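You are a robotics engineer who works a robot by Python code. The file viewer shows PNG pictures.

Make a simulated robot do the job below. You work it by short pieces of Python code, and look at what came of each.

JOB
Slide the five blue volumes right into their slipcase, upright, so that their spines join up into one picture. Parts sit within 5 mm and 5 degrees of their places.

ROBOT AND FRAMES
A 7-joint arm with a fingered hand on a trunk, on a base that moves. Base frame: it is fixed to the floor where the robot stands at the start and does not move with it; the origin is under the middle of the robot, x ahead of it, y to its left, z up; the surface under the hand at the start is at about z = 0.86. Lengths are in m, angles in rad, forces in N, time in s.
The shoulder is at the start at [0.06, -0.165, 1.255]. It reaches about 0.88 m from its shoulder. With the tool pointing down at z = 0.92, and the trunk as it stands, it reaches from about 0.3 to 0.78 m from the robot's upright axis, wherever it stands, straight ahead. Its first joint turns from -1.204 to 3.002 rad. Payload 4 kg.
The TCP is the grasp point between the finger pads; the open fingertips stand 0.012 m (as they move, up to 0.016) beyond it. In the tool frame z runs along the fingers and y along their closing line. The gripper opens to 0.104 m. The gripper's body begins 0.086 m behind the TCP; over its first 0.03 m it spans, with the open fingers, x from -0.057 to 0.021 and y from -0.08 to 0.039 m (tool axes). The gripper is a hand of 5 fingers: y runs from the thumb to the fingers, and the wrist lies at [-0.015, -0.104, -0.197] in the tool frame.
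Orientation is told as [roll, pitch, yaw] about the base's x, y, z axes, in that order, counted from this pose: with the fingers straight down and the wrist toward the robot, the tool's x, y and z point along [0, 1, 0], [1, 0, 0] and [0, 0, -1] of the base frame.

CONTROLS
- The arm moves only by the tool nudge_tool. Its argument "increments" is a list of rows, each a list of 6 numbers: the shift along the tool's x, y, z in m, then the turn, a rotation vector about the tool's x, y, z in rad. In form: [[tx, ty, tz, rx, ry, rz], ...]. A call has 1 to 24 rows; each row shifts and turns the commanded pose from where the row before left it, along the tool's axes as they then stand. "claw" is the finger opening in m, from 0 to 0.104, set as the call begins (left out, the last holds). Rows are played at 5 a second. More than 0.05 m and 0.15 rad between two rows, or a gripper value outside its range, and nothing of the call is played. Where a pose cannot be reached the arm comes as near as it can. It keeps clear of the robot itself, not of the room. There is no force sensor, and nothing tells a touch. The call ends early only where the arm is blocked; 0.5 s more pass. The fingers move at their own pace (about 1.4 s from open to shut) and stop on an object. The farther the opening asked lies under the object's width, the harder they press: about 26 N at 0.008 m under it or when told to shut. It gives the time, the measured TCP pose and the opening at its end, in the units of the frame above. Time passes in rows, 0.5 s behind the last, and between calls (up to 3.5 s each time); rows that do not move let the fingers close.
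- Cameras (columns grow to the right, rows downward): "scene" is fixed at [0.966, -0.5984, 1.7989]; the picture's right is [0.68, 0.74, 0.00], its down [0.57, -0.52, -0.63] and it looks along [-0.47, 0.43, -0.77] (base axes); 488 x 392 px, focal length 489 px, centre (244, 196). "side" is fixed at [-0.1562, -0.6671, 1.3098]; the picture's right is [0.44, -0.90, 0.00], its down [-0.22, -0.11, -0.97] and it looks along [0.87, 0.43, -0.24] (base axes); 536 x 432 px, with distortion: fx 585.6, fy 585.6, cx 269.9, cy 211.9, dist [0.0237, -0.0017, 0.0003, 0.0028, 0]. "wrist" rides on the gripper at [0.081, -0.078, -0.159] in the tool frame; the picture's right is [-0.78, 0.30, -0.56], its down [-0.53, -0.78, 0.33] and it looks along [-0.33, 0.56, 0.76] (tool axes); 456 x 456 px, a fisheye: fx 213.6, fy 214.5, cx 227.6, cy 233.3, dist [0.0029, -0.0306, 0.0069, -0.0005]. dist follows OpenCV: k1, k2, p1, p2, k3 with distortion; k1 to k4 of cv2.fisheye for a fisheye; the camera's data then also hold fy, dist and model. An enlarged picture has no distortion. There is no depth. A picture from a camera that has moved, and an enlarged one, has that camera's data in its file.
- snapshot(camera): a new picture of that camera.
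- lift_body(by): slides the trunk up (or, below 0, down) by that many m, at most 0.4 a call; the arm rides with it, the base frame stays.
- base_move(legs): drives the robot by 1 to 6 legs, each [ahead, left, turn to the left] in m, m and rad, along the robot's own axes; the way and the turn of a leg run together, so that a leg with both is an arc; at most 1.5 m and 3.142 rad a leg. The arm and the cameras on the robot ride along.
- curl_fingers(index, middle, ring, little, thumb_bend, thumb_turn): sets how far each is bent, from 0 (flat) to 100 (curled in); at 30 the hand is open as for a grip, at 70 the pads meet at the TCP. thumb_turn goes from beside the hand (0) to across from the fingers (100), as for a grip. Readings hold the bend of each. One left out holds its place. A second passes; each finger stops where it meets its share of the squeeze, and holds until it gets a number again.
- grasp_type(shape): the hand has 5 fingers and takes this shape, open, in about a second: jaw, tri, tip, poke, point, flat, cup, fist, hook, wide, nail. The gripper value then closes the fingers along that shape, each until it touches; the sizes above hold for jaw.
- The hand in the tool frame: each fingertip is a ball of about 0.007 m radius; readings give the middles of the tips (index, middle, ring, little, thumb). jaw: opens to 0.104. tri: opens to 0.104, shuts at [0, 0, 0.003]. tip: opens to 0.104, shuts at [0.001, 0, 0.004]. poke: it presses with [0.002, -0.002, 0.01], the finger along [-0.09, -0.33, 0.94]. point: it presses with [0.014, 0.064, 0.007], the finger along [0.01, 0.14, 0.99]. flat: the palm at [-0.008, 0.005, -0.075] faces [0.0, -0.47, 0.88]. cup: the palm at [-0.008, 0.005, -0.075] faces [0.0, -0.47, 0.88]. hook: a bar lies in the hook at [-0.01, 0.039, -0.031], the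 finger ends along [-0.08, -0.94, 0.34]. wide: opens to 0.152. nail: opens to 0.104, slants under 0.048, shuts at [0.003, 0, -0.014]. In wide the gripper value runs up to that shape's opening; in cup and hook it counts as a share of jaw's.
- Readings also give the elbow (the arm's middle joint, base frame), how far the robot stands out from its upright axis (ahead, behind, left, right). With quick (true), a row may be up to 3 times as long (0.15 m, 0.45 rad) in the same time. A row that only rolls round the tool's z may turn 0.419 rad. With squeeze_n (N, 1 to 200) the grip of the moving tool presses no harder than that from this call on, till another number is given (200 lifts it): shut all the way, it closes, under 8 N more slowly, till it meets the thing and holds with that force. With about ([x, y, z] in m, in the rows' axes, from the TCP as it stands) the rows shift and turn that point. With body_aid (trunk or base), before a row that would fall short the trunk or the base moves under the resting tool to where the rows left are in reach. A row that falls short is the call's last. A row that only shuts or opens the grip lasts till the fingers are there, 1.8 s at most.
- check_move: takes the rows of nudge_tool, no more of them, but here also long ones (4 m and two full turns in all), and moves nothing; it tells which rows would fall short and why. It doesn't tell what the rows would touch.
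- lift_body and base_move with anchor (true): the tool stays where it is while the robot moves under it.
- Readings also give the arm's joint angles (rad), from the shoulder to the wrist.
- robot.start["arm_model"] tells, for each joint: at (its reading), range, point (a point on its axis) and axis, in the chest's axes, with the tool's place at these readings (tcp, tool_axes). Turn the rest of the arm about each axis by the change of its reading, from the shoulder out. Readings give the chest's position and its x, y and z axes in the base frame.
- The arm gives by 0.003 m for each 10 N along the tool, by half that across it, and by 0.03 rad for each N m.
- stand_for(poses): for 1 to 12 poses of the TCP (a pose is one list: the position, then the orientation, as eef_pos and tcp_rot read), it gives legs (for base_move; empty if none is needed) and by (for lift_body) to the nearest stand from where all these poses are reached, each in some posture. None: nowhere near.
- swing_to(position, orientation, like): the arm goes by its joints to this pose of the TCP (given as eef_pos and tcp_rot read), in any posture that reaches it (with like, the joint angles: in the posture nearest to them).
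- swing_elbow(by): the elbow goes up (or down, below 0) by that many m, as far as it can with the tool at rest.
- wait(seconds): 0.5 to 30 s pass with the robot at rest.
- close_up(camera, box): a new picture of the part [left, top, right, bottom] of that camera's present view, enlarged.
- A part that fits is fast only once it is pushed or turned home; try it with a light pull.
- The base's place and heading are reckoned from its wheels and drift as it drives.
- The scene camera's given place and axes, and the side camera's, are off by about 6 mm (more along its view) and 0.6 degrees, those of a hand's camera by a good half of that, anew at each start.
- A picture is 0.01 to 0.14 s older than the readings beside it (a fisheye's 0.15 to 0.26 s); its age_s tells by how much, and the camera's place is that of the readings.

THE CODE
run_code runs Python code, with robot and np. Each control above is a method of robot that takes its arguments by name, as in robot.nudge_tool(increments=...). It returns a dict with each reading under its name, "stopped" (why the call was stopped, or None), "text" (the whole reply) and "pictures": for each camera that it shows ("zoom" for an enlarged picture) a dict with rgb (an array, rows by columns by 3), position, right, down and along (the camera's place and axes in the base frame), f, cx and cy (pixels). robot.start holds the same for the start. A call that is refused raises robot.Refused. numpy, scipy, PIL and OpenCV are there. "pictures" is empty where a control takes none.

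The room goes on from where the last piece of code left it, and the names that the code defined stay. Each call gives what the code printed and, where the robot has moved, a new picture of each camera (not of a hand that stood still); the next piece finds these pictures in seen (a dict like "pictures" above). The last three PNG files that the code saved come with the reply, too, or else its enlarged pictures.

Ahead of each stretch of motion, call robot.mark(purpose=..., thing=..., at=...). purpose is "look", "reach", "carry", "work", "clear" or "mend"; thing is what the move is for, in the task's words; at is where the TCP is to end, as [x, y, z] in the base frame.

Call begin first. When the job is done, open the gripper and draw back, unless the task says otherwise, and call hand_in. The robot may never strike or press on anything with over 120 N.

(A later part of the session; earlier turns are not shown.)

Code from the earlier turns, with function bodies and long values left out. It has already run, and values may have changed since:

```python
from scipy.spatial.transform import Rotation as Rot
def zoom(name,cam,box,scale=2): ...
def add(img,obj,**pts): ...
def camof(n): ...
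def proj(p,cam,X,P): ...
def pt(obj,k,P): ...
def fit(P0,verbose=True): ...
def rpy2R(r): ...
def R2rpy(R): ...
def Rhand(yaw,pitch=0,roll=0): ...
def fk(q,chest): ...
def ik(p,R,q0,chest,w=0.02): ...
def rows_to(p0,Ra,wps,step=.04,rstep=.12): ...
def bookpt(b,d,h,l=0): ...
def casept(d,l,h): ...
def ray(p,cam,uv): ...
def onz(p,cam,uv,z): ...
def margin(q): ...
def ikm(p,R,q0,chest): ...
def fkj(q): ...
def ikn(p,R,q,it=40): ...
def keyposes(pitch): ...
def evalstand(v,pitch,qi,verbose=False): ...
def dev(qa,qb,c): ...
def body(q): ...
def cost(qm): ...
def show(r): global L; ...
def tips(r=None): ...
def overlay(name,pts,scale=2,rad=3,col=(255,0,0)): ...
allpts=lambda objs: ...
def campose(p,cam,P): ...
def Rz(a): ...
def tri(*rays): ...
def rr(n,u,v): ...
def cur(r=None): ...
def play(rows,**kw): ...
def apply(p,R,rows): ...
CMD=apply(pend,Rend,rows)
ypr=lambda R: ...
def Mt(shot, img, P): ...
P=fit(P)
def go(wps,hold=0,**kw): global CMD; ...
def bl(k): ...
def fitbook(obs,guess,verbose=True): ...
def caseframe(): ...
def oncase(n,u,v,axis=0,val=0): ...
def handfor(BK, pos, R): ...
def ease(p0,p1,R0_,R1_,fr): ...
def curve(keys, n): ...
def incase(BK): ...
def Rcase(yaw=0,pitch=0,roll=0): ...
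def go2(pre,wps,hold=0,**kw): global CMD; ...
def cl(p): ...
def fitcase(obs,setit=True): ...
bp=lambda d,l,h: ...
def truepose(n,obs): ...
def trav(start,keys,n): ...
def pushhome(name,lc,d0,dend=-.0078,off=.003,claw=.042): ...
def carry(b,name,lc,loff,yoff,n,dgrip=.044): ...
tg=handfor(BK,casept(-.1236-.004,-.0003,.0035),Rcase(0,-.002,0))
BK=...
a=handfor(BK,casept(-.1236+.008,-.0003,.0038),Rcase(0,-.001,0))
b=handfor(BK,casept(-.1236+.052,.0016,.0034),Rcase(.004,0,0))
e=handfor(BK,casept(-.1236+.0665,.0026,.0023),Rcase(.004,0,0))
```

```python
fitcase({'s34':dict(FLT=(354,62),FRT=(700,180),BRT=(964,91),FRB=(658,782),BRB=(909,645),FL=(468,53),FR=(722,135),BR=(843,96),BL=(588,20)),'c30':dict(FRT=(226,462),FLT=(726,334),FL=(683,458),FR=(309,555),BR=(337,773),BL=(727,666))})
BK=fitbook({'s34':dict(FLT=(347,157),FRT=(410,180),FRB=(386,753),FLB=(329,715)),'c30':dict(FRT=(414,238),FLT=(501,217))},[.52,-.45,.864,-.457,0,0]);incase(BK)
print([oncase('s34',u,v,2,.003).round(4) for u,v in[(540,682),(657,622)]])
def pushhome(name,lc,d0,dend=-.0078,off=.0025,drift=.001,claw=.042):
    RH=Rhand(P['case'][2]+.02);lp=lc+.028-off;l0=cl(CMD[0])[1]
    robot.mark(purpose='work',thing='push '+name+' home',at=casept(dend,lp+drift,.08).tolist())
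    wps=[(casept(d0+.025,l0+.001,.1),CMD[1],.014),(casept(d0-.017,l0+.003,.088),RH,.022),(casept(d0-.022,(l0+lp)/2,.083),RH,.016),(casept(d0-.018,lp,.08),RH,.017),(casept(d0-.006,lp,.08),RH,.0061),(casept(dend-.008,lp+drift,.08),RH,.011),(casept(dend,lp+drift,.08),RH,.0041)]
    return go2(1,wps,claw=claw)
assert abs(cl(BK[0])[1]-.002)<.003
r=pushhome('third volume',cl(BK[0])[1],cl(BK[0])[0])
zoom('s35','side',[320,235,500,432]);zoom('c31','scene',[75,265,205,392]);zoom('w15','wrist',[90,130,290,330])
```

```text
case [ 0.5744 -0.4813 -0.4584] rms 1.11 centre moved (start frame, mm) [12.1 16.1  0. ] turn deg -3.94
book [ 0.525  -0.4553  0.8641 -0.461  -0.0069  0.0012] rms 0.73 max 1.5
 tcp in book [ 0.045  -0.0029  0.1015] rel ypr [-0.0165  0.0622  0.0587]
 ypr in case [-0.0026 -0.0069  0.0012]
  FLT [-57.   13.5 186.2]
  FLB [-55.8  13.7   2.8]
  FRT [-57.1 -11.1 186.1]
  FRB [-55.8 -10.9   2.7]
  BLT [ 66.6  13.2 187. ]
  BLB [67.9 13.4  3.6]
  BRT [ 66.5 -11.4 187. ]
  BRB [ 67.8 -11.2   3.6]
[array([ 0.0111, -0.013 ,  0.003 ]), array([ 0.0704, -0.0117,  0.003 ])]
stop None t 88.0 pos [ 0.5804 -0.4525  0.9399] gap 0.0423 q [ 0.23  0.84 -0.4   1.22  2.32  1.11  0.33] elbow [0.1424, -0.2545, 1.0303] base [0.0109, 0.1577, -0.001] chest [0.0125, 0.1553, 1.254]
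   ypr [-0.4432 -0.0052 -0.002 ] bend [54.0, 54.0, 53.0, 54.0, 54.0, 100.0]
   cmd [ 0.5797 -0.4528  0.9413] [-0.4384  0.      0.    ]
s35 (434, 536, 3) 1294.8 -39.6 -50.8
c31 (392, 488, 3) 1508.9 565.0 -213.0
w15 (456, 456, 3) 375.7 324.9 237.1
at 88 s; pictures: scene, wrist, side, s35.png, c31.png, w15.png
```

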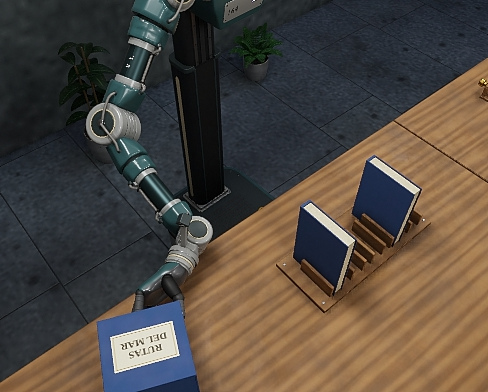

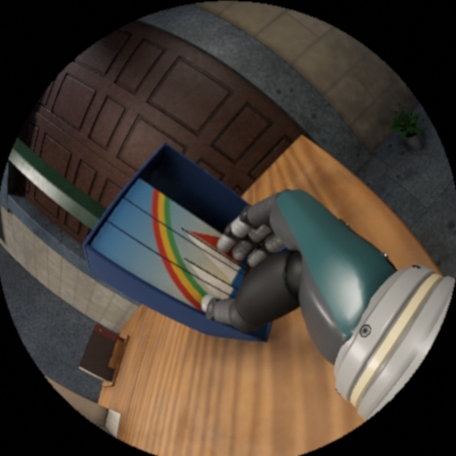

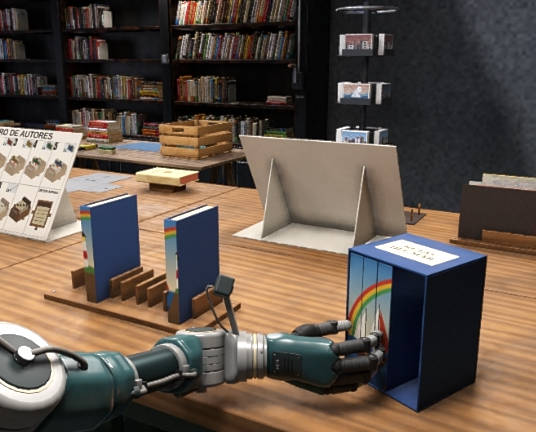

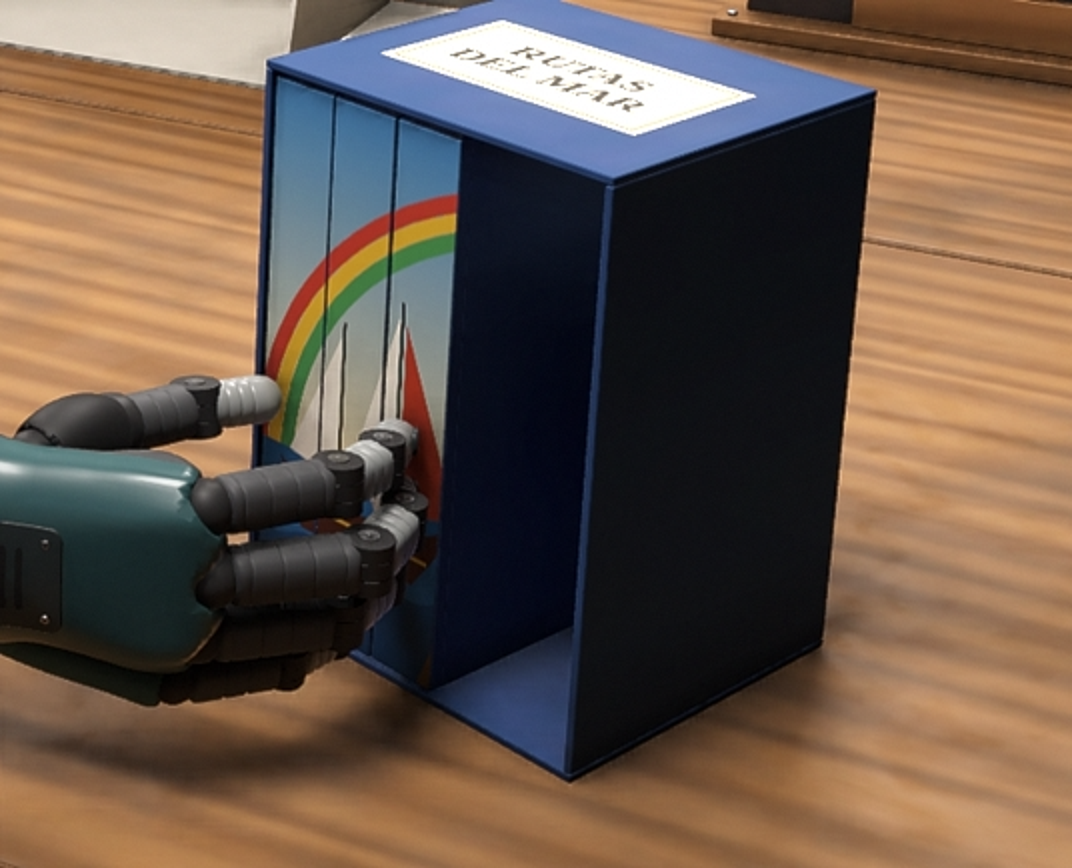

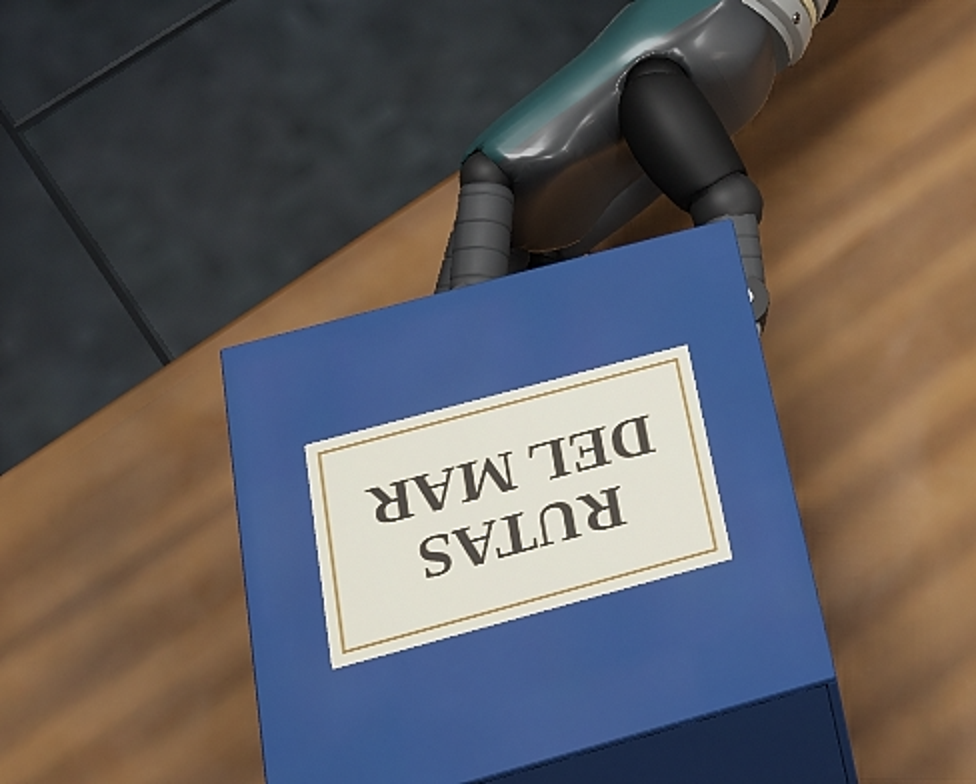

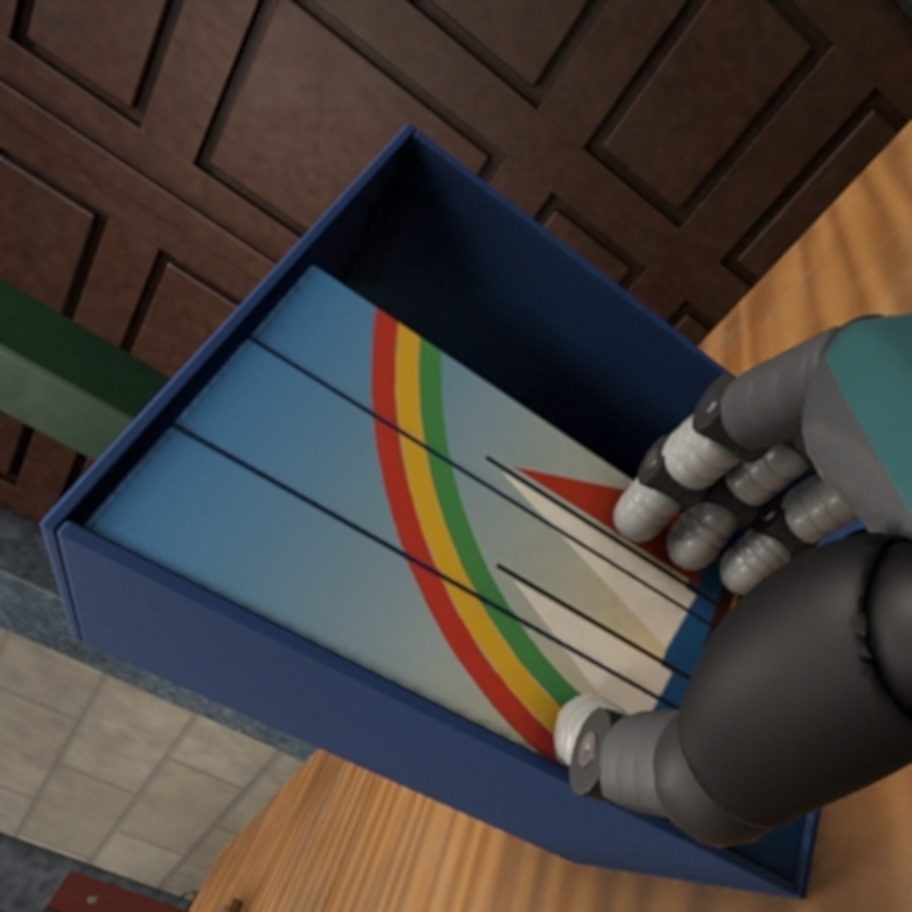

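```python
fitcase({'s35':dict(FLT=(266,62),FRT=(612,180),BRT=(876,91),FRB=(570,782),BRB=(822,645),FL=(381,53),FR=(634,135),BR=(756,96),BL=(500,20)),'c31':dict(FRT=(219,351),FLT=(732,218),BLT=(835,677),FL=(688,345),FR=(304,445),BR=(332,669),BL=(733,558))})
print(oncase('s35',430,690,2,.003).round(4),oncase('s35',572,625,2,.003).round(4),oncase('s35',461,140,0,.003).round(4))
def reach(b,name,keys,n,loff=0,dgrip=.044):
    RH=Rhand(P['case'][2]+.02);Rb=Rhand(P[b][2])
    robot.mark(purpose='reach',thing=name,at=bookpt(b,dgrip,.099,loff).tolist())
    l0=cl(CMD[0])[1]
    ks=[CMD,(casept(-.045,l0+.012,.088),RH)]+keys+[(bookpt(b,-.06,.099,loff-.045),Rb),(bookpt(b,-.042,.099,loff-.002),Rb),(bookpt(b,-.02,.099,loff),Rb)]
    from scipy.interpolate import PchipInterpolator as PI
    ps=np.array([k[0] for k in ks]);rv=np.array([Rot.from_matrix(ks[0][1].T@k[1]).as_rotvec() for k in ks])
    s=np.r_[0,np.cumsum(np.linalg.norm(np.diff(ps,axis=0),axis=1))];s/=s[-1];f=PI(s,np.c_[ps,rv])
    v=np.minimum(1,np.minimum((np.arange(n)+.7)/3,(n-np.arange(n)+.6)/4));u=np.cumsum(v)/v.sum()
    wp=[(x[:3],ks[0][1]@Rot.from_rotvec(x[3:]).as_matrix(),.0499) for x in f(u)]+[(bookpt(b,dgrip-.014,.099,loff),Rb,.017),(bookpt(b,dgrip,.099,loff),Rb,.008)]
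    print(np.array([w[0] for w in wp]).round(3).tolist())
    ck=robot.check_move(increments=rows_to(*CMD,wp))['text'];print(ck[:30])
    if not ck.startswith('every'): print(ck);return
    r=go(wp,claw=.042)
    if not r['stopped']: r=go([],hold=2,claw=0.0);print(r['fingertips'])
    return r
r=reach('E','fourth volume (cliff)',[(np.array([.545,-.3,.963]),Rhand(-.27))],12)
zoom('c32','scene',[270,160,410,310]);overlay('c32',allpts('BE'))
```

```text
case [ 0.5744 -0.4813 -0.4593] rms 1.21 centre moved (start frame, mm) [12.1 16.1  0. ] turn deg -3.99
[ 0.0019 -0.0118  0.003 ] [ 0.0695 -0.0133  0.003 ] [ 0.003  -0.0107  0.1854]
[[0.571, -0.447, 0.943], [0.554, -0.432, 0.948], [0.549, -0.402, 0.953], [0.547, -0.363, 0.958], [0.545, -0.321, 0.961], [0.545, -0.281, 0.965], [0.544, -0.241, 0.968], [0.544, -0.202, 0.971], [0.544, -0.163, 0.972], [0.552, -0.125, 0.972], [0.569, -0.113, 0.972], [0.586, -0.112, 0.972], [0.636, -0.115, 0.972], [0.65, -0.115, 0.972]]
every row is in reach
fingerti
stop None t 91.9 pos [ 0.6497 -0.1133  0.9736] gap 0.043 q [ 0.33  0.52 -0.65  1.61  2.17  1.27  0.  ] elbow [0.1836, -0.1635, 0.9747] base [0.0109, 0.1577, -0.001] chest [0.0124, 0.1565, 1.2561]
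   ypr [-0.0462 -0.0032  0.001 ] bend [54.0, 54.0, 53.0, 54.0, 54.0, 100.0]
   cmd [ 0.65   -0.1153  0.9724] [-0.0458  0.      0.    ]
stop None t 93.4 pos [ 0.6512 -0.1143  0.9718] gap 0.0209 q [ 0.33  0.52 -0.65  1.61  2.17  1.27  0.  ] elbow [0.1799, -0.161, 0.9736] base [0.0109, 0.1577, -0.001] chest [0.0126, 0.1561, 1.256]
   ypr [-0.0472 -0.0002 -0.003 ] bend [62.0, 62.0, 62.0, 64.0, 62.0, 100.0]
   cmd [ 0.65   -0.1153  0.9724] [-0.0458  0.      0.    ]
[[0.0056, 0.0165, 0.0041], [-0.0109, 0.0186, 0.0042], [-0.0268, 0.0171, -0.0007], [-0.0434, 0.0166, -0.0125], [0.0002, -0.0175, 0.0032]]
c32 (392, 488, 3) 1277.5 -6.9 94.1
at 93 s; pictures: scene, wrist, side, c32.png
```

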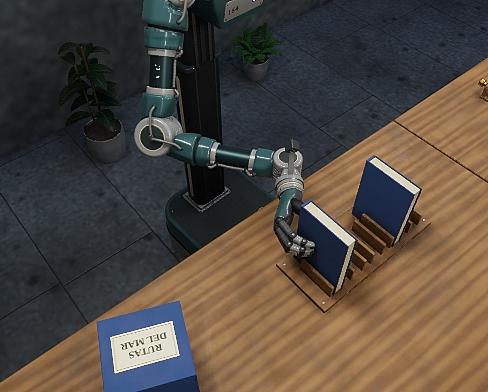

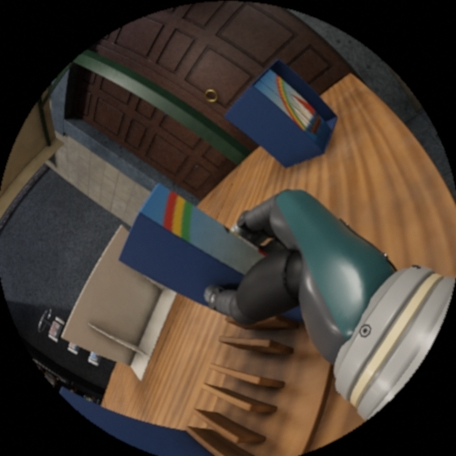

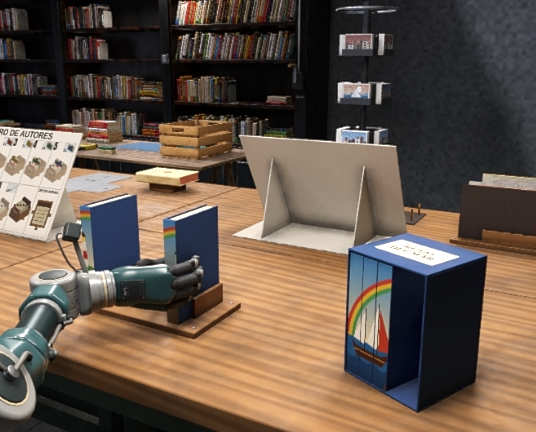

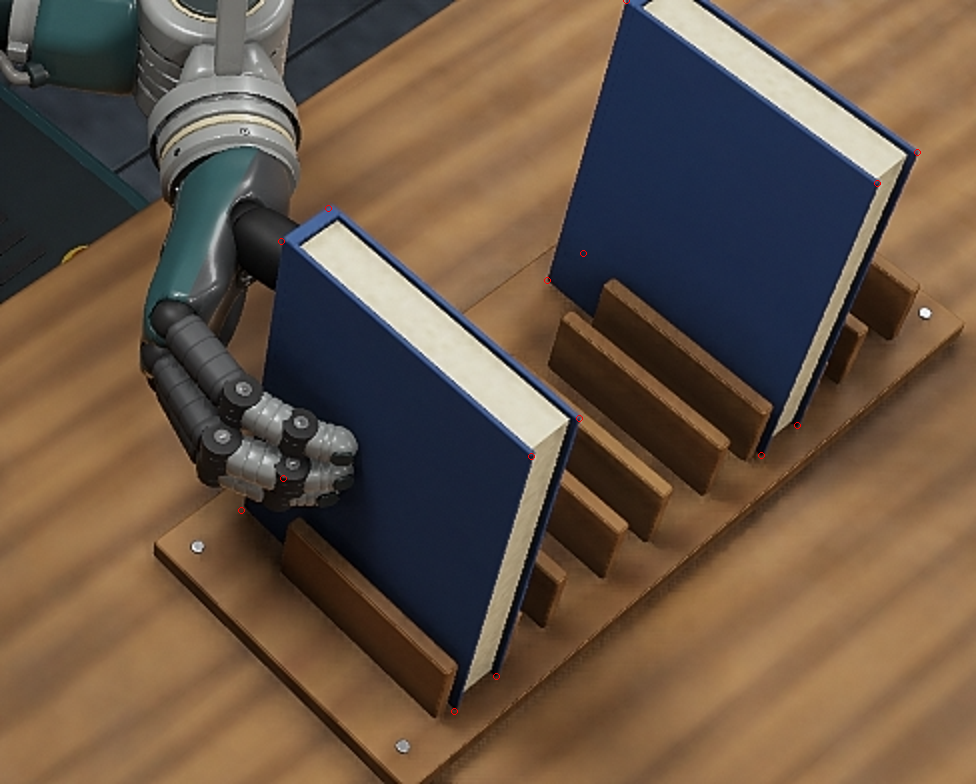

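```python
def carry(b,name,lc,loff,yoff,n,dgrip=.044):
    yb=P[b][2];yc=P['case'][2];pc,rl=-.065,-.055
    robot.mark(purpose='carry',thing=name,at=casept(-.014,lc+loff,.103).tolist())
    pre=(casept(-.1236-.013+dgrip,lc+loff-.002,.1075),Rhand(yc+yoff,pc,rl))
    pull=[(bookpt(b,d,h,loff),Rhand(yb+yoff,pc*f,rl*min(1,f*1.6)),.05) for d,h,f in[(dgrip-.007,.1005,.2),(.02,.105,.45),(-.004,.109,.7),(-.031,.111,.9),(-.058,.112,1),(-.084,.113,1),(-.104,.114,1)]]
    p0=pull[-1][0]
    wp=pull+trav(pull[-1],[(p0+[-.014,-.04,0],Rhand(yb+yoff-.03,pc,rl)),(np.array([.479,pre[0][1]+.085,.975]),Rhand(-.39,pc,rl)),pre],n)
    rows=rows_to(*CMD,wp);ck=robot.check_move(increments=rows)['text'];print(len(rows),ck[:40])
    if ck.startswith('every'): return go(wp)
    print(ck)
r=carry('E','fourth volume (cliff)',-.0255,0,0,12);print(r['fingertips'])
zoom('s36','side',[280,235,460,432]);zoom('c33','scene',[60,230,180,350]);zoom('w16','wrist',[80,160,300,380])
```

```text
19 every row is in reach
fingertips at the 
stop None t 97.7 pos [ 0.4793 -0.4655  0.9672] gap 0.0185 q [-0.16  1.05 -0.29  1.52  2.36  1.3   0.47] elbow [0.061, -0.2987, 1.0806] base [0.0109, 0.1577, -0.001] chest [0.0116, 0.153, 1.2568]
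   ypr [-0.4628 -0.0621 -0.0551] bend [63.0, 63.0, 63.0, 65.0, 62.0, 100.0]
   cmd [ 0.4792 -0.4649  0.9688] [-0.4593 -0.065  -0.055 ]
[[0.0053, 0.0174, 0.0037], [-0.0107, 0.0176, 0.0044], [-0.0269, 0.0168, 0.0004], [-0.0425, 0.0156, -0.0119], [-0.0011, -0.0183, 0.0028]]
s36 (434, 536, 3) 1294.3 48.0 -50.9
c33 (392, 488, 3) 1596.9 649.1 -111.1
w16 (456, 456, 3) 300.2 326.9 131.5
at 98 s; pictures: scene, wrist, side, s36.png, c33.png, w16.png
```

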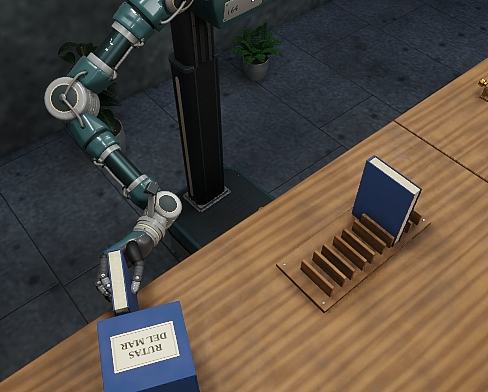

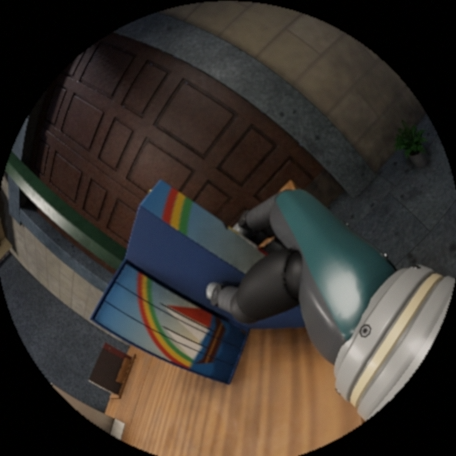

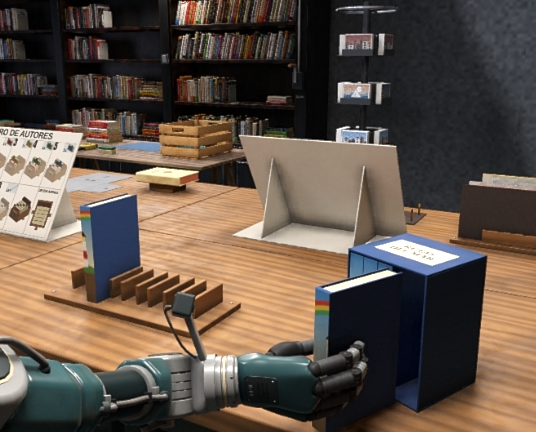

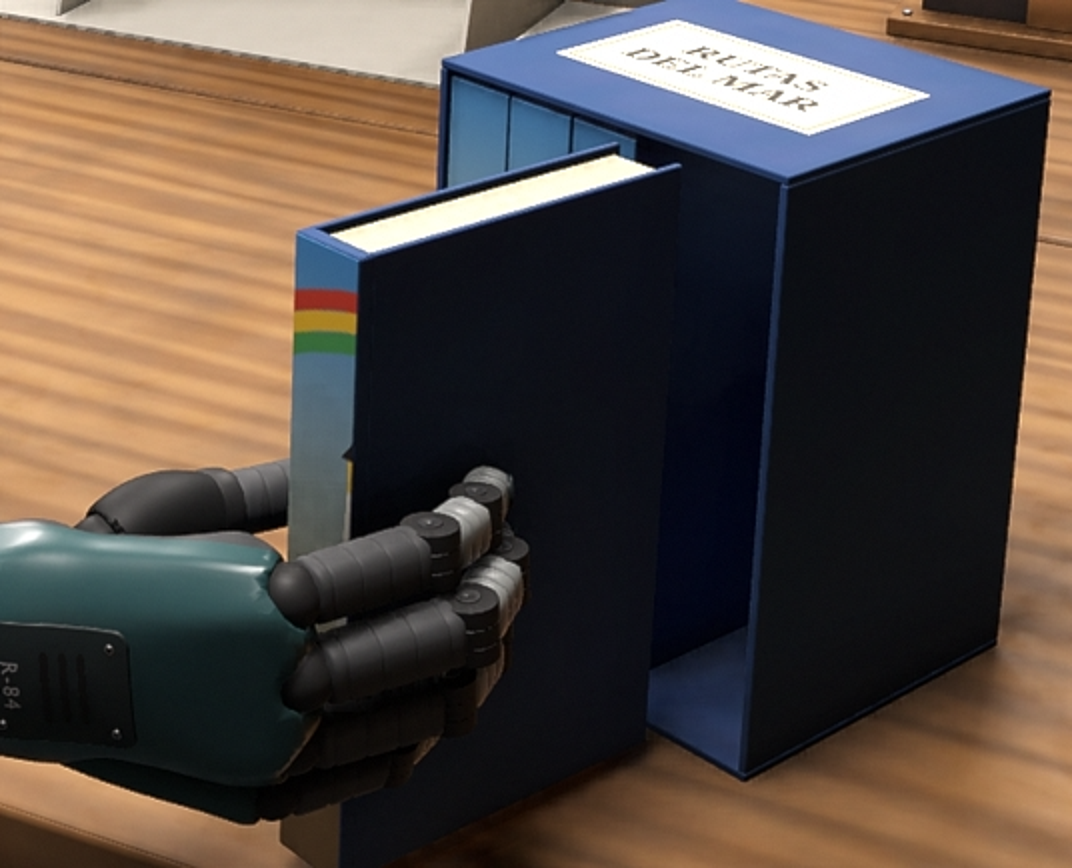

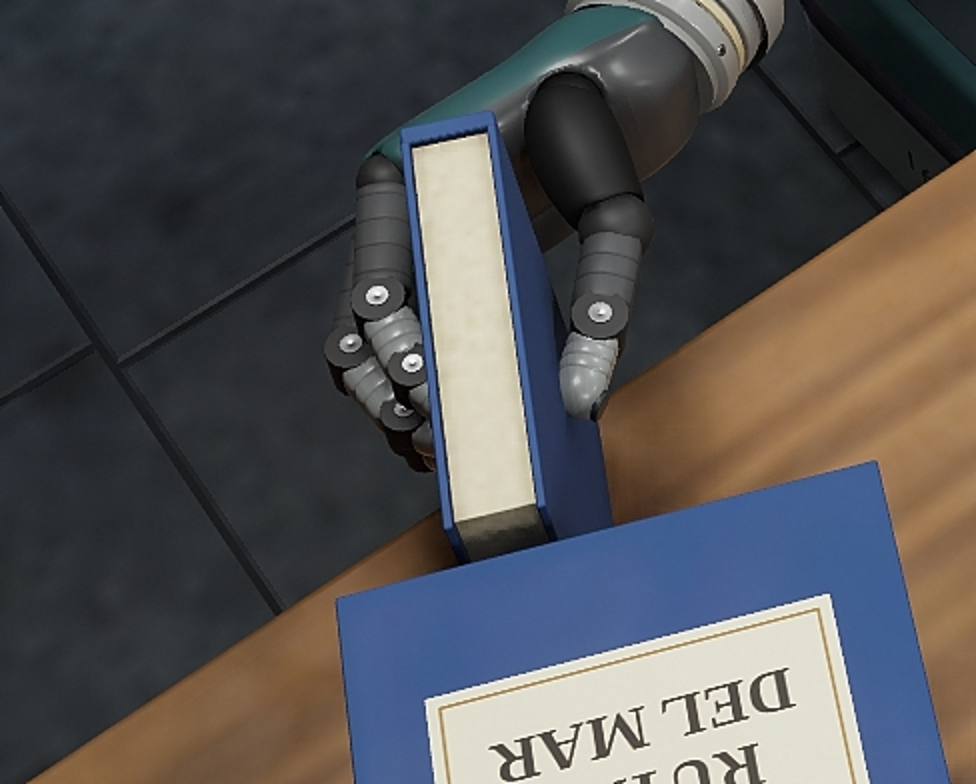

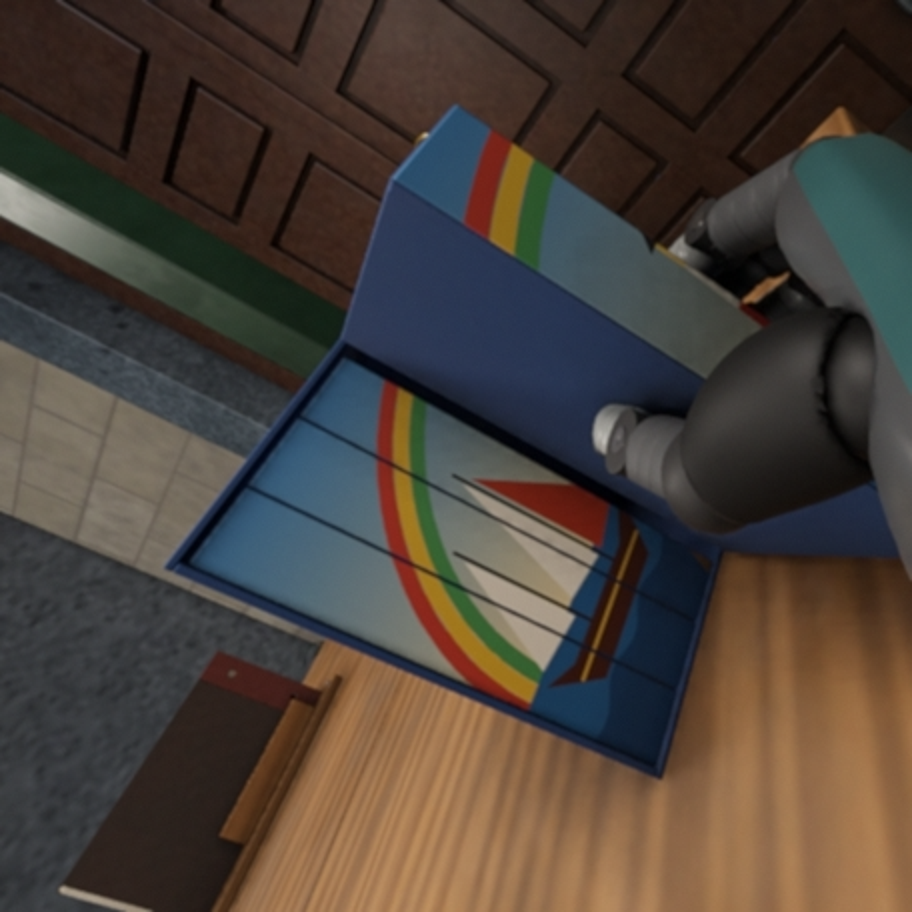

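```python
BK=fitbook({'s36':dict(FLT=(297,232),FRT=(360,260),BLT=(618,144),BRT=(681,165),BRB=(645,738),FLB=(280,843)),'c33':dict(FRT=(401,130),FLT=(492,110),BRT=(446,530),BLT=(547,505))},[.44,-.44,.866,-.45,0,0]);incase(BK)
tg=handfor(BK,casept(-.1236-.004,-.0255,.0034),Rcase(0,-.001,0));print(tg[0]-CMD[0],ypr(tg[1]))
assert np.linalg.norm(tg[0]-CMD[0])<.02
r=go(ease(CMD[0],tg[0],CMD[1],tg[1],[.55,1]))
zoom('s37','side',[280,235,460,432]);zoom('c34','scene',[60,230,180,350])
```

```text
book [ 0.4402 -0.4443  0.8677 -0.4764  0.0057 -0.0039] rms 1.37 max 3.0
 tcp in book [ 0.0436 -0.0008  0.1014] rel ypr [-0.0133  0.0715  0.0501]
 ypr in case [-0.0171  0.0057 -0.0039]
  FLT [-135.5  -13.3  189.7]
  FLB [-136.5  -14.     6.3]
  FRT [-135.9  -38.   189.8]
  FRB [-136.9  -38.7    6.4]
  BLT [-11.8 -15.5 189. ]
  BLB [-12.9 -16.2   5.6]
  BRT [-12.3 -40.1 189.1]
  BRB [-13.3 -40.8   5.7]
[ 0.00811665 -0.00267302 -0.00264462] [-0.44239463 -0.07173763 -0.05119124]
stop None t 98.5 pos [ 0.4877 -0.4677  0.9672] gap 0.0185 q [-0.13  1.04 -0.3   1.49  2.35  1.26  0.49] elbow [0.0645, -0.2946, 1.0755] base [0.0109, 0.1577, -0.001] chest [0.0116, 0.153, 1.2568]
   ypr [-0.4459 -0.0711 -0.0471] bend [63.0, 63.0, 63.0, 65.0, 62.0, 100.0]
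   cmd [ 0.4874 -0.4676  0.9662] [-0.4424 -0.0717 -0.0512]
s37 (434, 536, 3) 1294.3 48.0 -50.9
c34 (392, 488, 3) 1596.9 649.1 -111.1
at 98 s; pictures: scene, wrist, side, s37.png, c34.png
```

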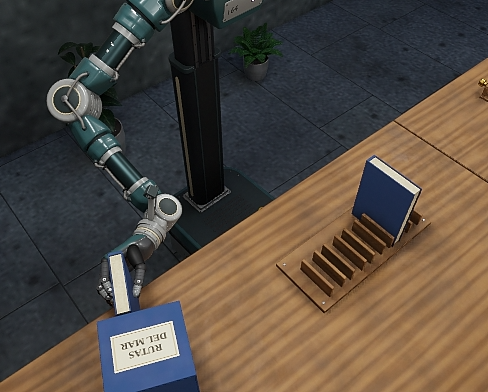

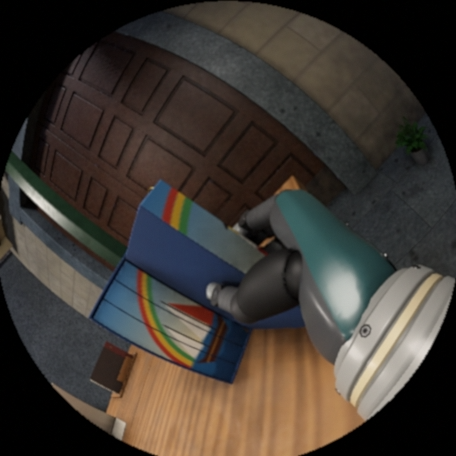

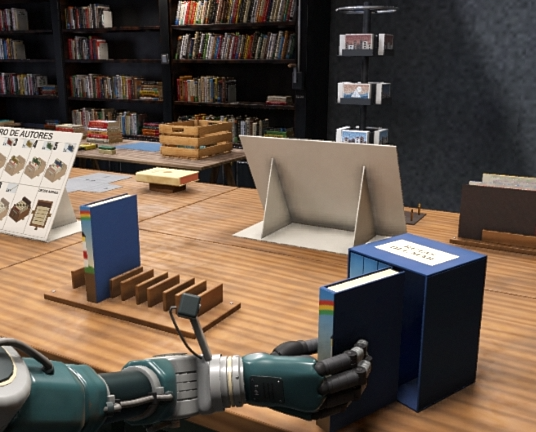

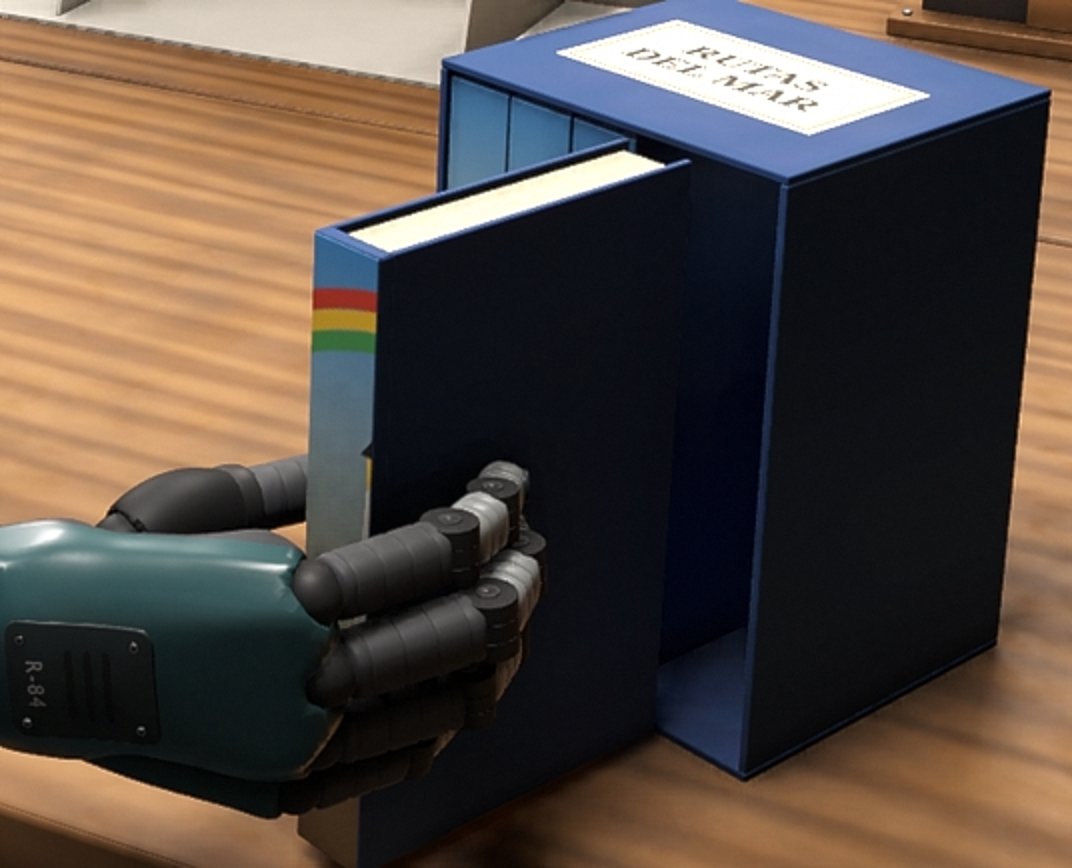

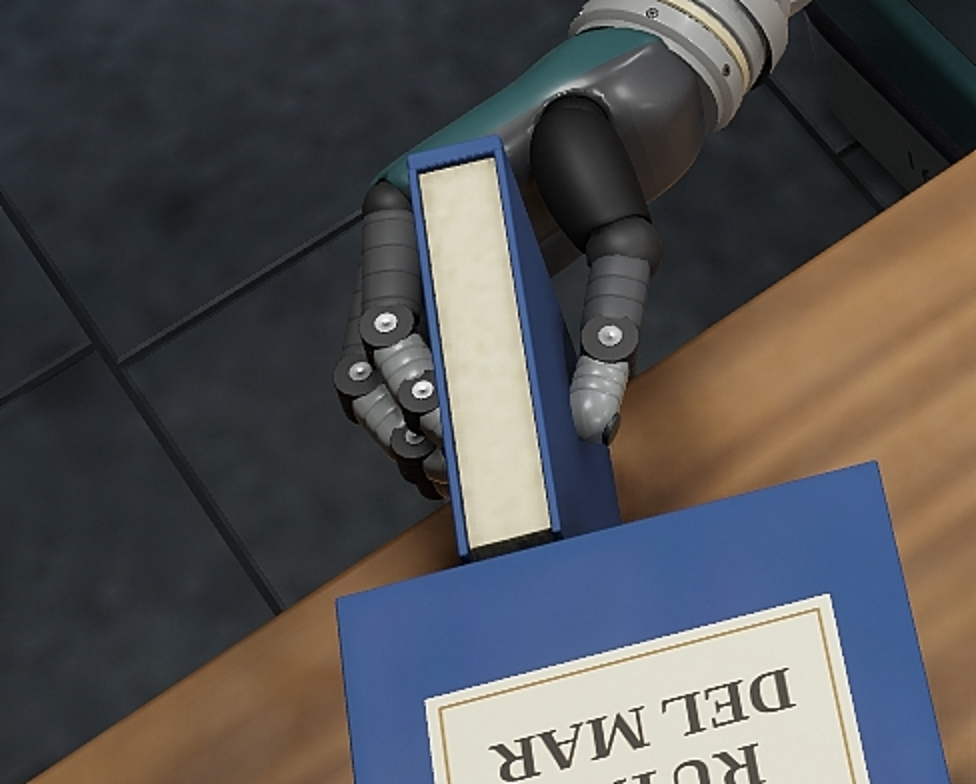

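```python
BK=fitbook({'s37':dict(FLT=(315,231),FRT=(380,259),BLT=(628,139),BRT=(691,161),BRB=(655,732),FLB=(298,834)),'c34':dict(FRT=(407,155),FLT=(499,135),BRT=(461,557),BLT=(561,531))},[.44,-.44,.866,-.45,0,0]);incase(BK)
print(oncase('s36',636,140,0,.0025).round(4))
```

```text
book [ 0.4477 -0.4468  0.8662 -0.4619  0.0043 -0.002 ] rms 1.31 max 2.5
 tcp in book [ 0.0443 -0.0011  0.1002] rel ypr [-0.0157  0.0769  0.048 ]
 ypr in case [-0.0027  0.0043 -0.002 ]
  FLT [-128.1  -12.6  188.2]
  FLB [-128.9  -13.     4.8]
  FRT [-128.1  -37.3  188.2]
  FRB [-128.9  -37.6    4.9]
  BLT [ -4.4 -13.  187.7]
  BLB [ -5.2 -13.3   4.3]
  BRT [ -4.5 -37.6 187.7]
  BRB [ -5.3 -37.9   4.3]
[ 0.0025 -0.0111  0.1855]
at 98 s; pictures: none, as the robot has not moved
```

```python
robot.mark(purpose='carry',thing='fourth volume into the slipcase',at=casept(-.012,-.024,.103).tolist())
a=handfor(BK,casept(-.1236+.008,-.0254,.0037),Rcase(0,0,0))
b=handfor(BK,casept(-.1236+.053,-.0235,.0033),Rcase(.004,0,0))
e=handfor(BK,casept(-.1236+.0675,-.0224,.0023),Rcase(.005,0,0))
r=go([(a[0],a[1],.0067),(b[0],b[1],.0115),(e[0],e[1],.0075)])
zoom('s38','side',[310,235,490,432]);zoom('c35','scene',[75,245,205,375])
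```

```text
stop None t 100.4 pos [ 0.5513 -0.4984  0.9644] gap 0.0185 q [ 0.17  0.93 -0.39  1.2   2.27  1.08  0.46] elbow [0.1204, -0.2753, 1.054] base [0.0108, 0.1577, -0.001] chest [0.012, 0.1541, 1.2544]
   ypr [-0.4428 -0.0721 -0.0471] bend [62.0, 63.0, 63.0, 65.0, 62.0, 100.0]
   cmd [ 0.5536 -0.4969  0.9639] [-0.4349 -0.0761 -0.0493]
s38 (434, 536, 3) 1294.8 -17.7 -50.9
c35 (392, 488, 3) 1474.1 557.6 -147.8
at 100 s; pictures: scene, wrist, side, s38.png, c35.png
```

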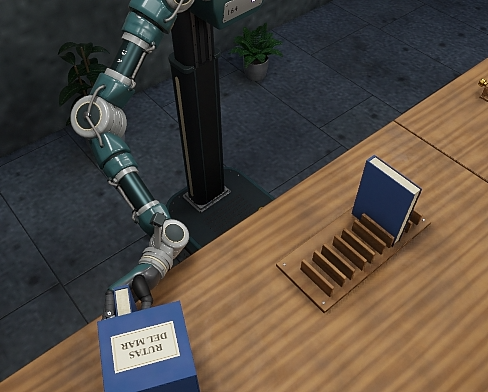

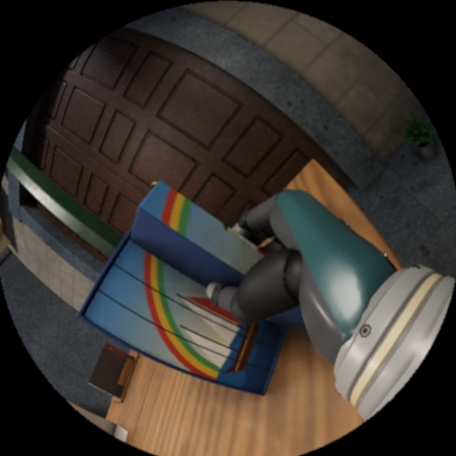

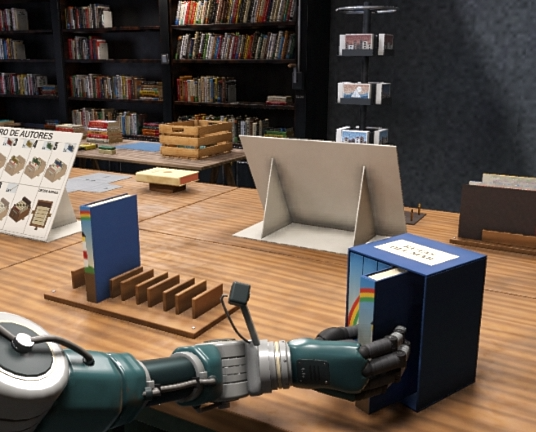

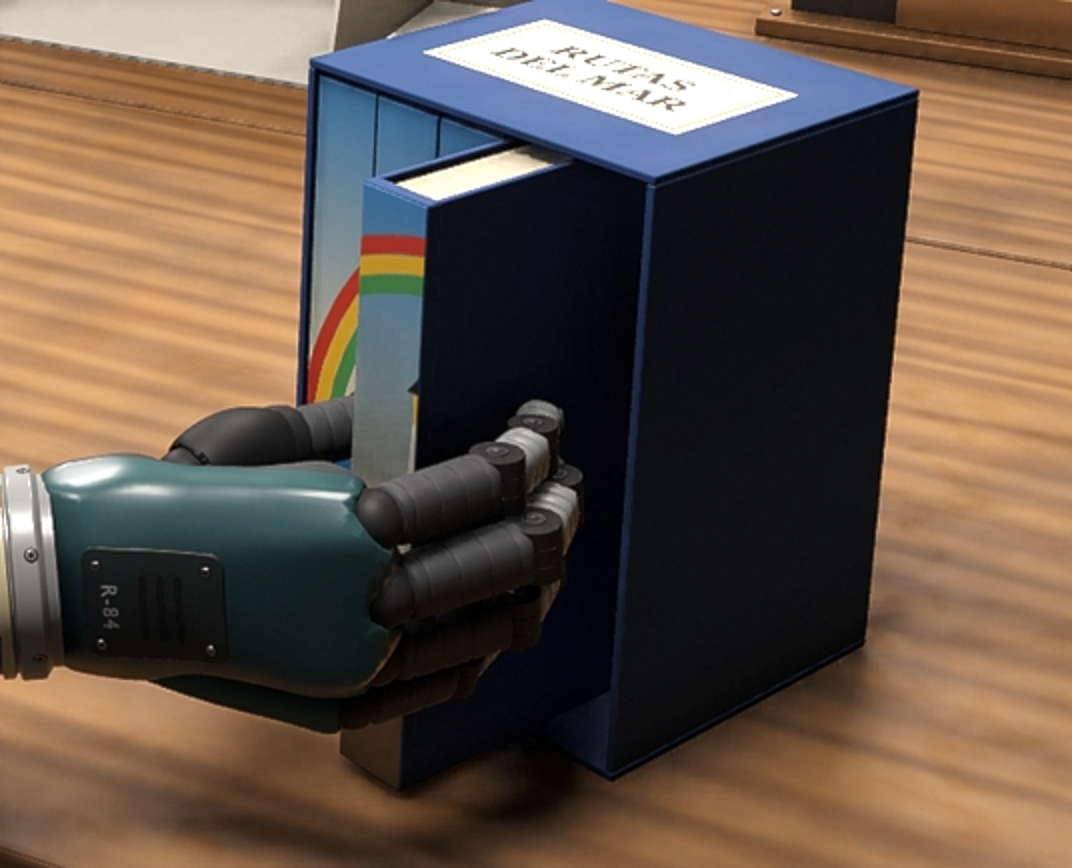

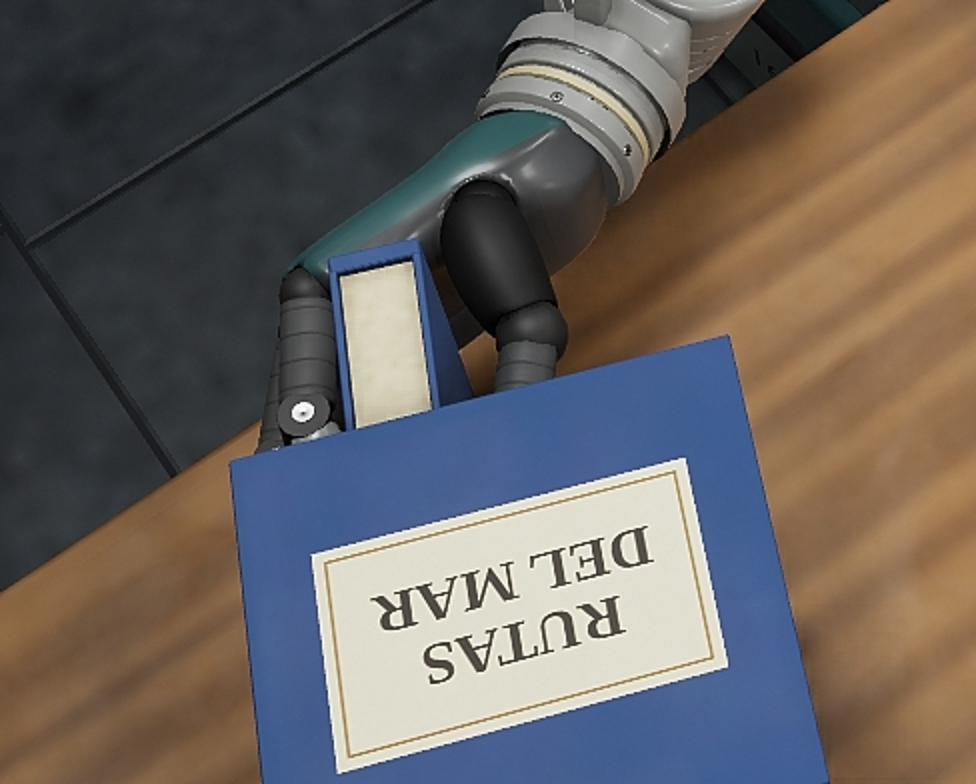

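```python
fitcase({'s38':dict(FLT=(309,61),FRT=(654,179),BRT=(919,90),FRB=(612,780),BRB=(865,644),FL=(423,52),FR=(677,135),BR=(798,95),BL=(543,19)),'c35':dict(FRT=(229,462),FLT=(729,335),FL=(685,458),FR=(311,555),BR=(338,773),BL=(729,666))})
BK=fitbook({'s38':dict(FLT=(364,181),FRT=(429,206),FRB=(400,791),FLB=(340,751)),'c35':dict(FRT=(328,259),FLT=(417,239))},[.52,-.47,.864,-.457,0,0]);incase(BK)
assert abs(cl(BK[0])[1]+.0235)<.003
r=pushhome('fourth volume',cl(BK[0])[1],cl(BK[0])[0],off=.003,drift=.0015)
zoom('s39','side',[320,235,500,432]);zoom('c36','scene',[75,265,205,392]);zoom('w17','wrist',[80,130,280,330])
```

```text
case [ 0.5748 -0.4807 -0.4604] rms 1.11 centre moved (start frame, mm) [12.3 16.7  0. ] turn deg -4.05
book [ 0.514  -0.4766  0.8637 -0.4727 -0.0051  0.0033] rms 0.71 max 1.4
 tcp in book [0.045  0.0002 0.0999] rel ypr [-0.0344  0.0727  0.0498]
 ypr in case [-0.0123 -0.0051  0.0033]
  FLT [-57.2 -11.6 185.8]
  FLB [-56.2 -11.    2.4]
  FRT [-57.5 -36.2 185.7]
  FRB [-56.5 -35.6   2.3]
  BLT [ 66.5 -13.1 186.4]
  BLB [ 67.4 -12.5   3. ]
  BRT [ 66.2 -37.7 186.4]
  BRB [ 67.1 -37.1   3. ]
stop None t 105.1 pos [ 0.5681 -0.4734  0.9412] gap 0.0418 q [ 0.22  0.89 -0.42  1.21  2.35  1.08  0.38] elbow [0.1382, -0.2637, 1.0425] base [0.0109, 0.1577, -0.001] chest [0.0112, 0.154, 1.2548]
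   ypr [-0.4402 -0.0002 -0.001 ] bend [54.0, 54.0, 54.0, 54.0, 54.0, 100.0]
   cmd [ 0.5693 -0.4744  0.9413] [-0.4404  0.      0.    ]
s39 (434, 536, 3) 1294.8 -39.6 -50.8
c36 (392, 488, 3) 1508.9 565.0 -213.0
w17 (456, 456, 3) 363.3 348.5 237.2
at 105 s; pictures: scene, wrist, side, s39.png, c36.png, w17.png
```

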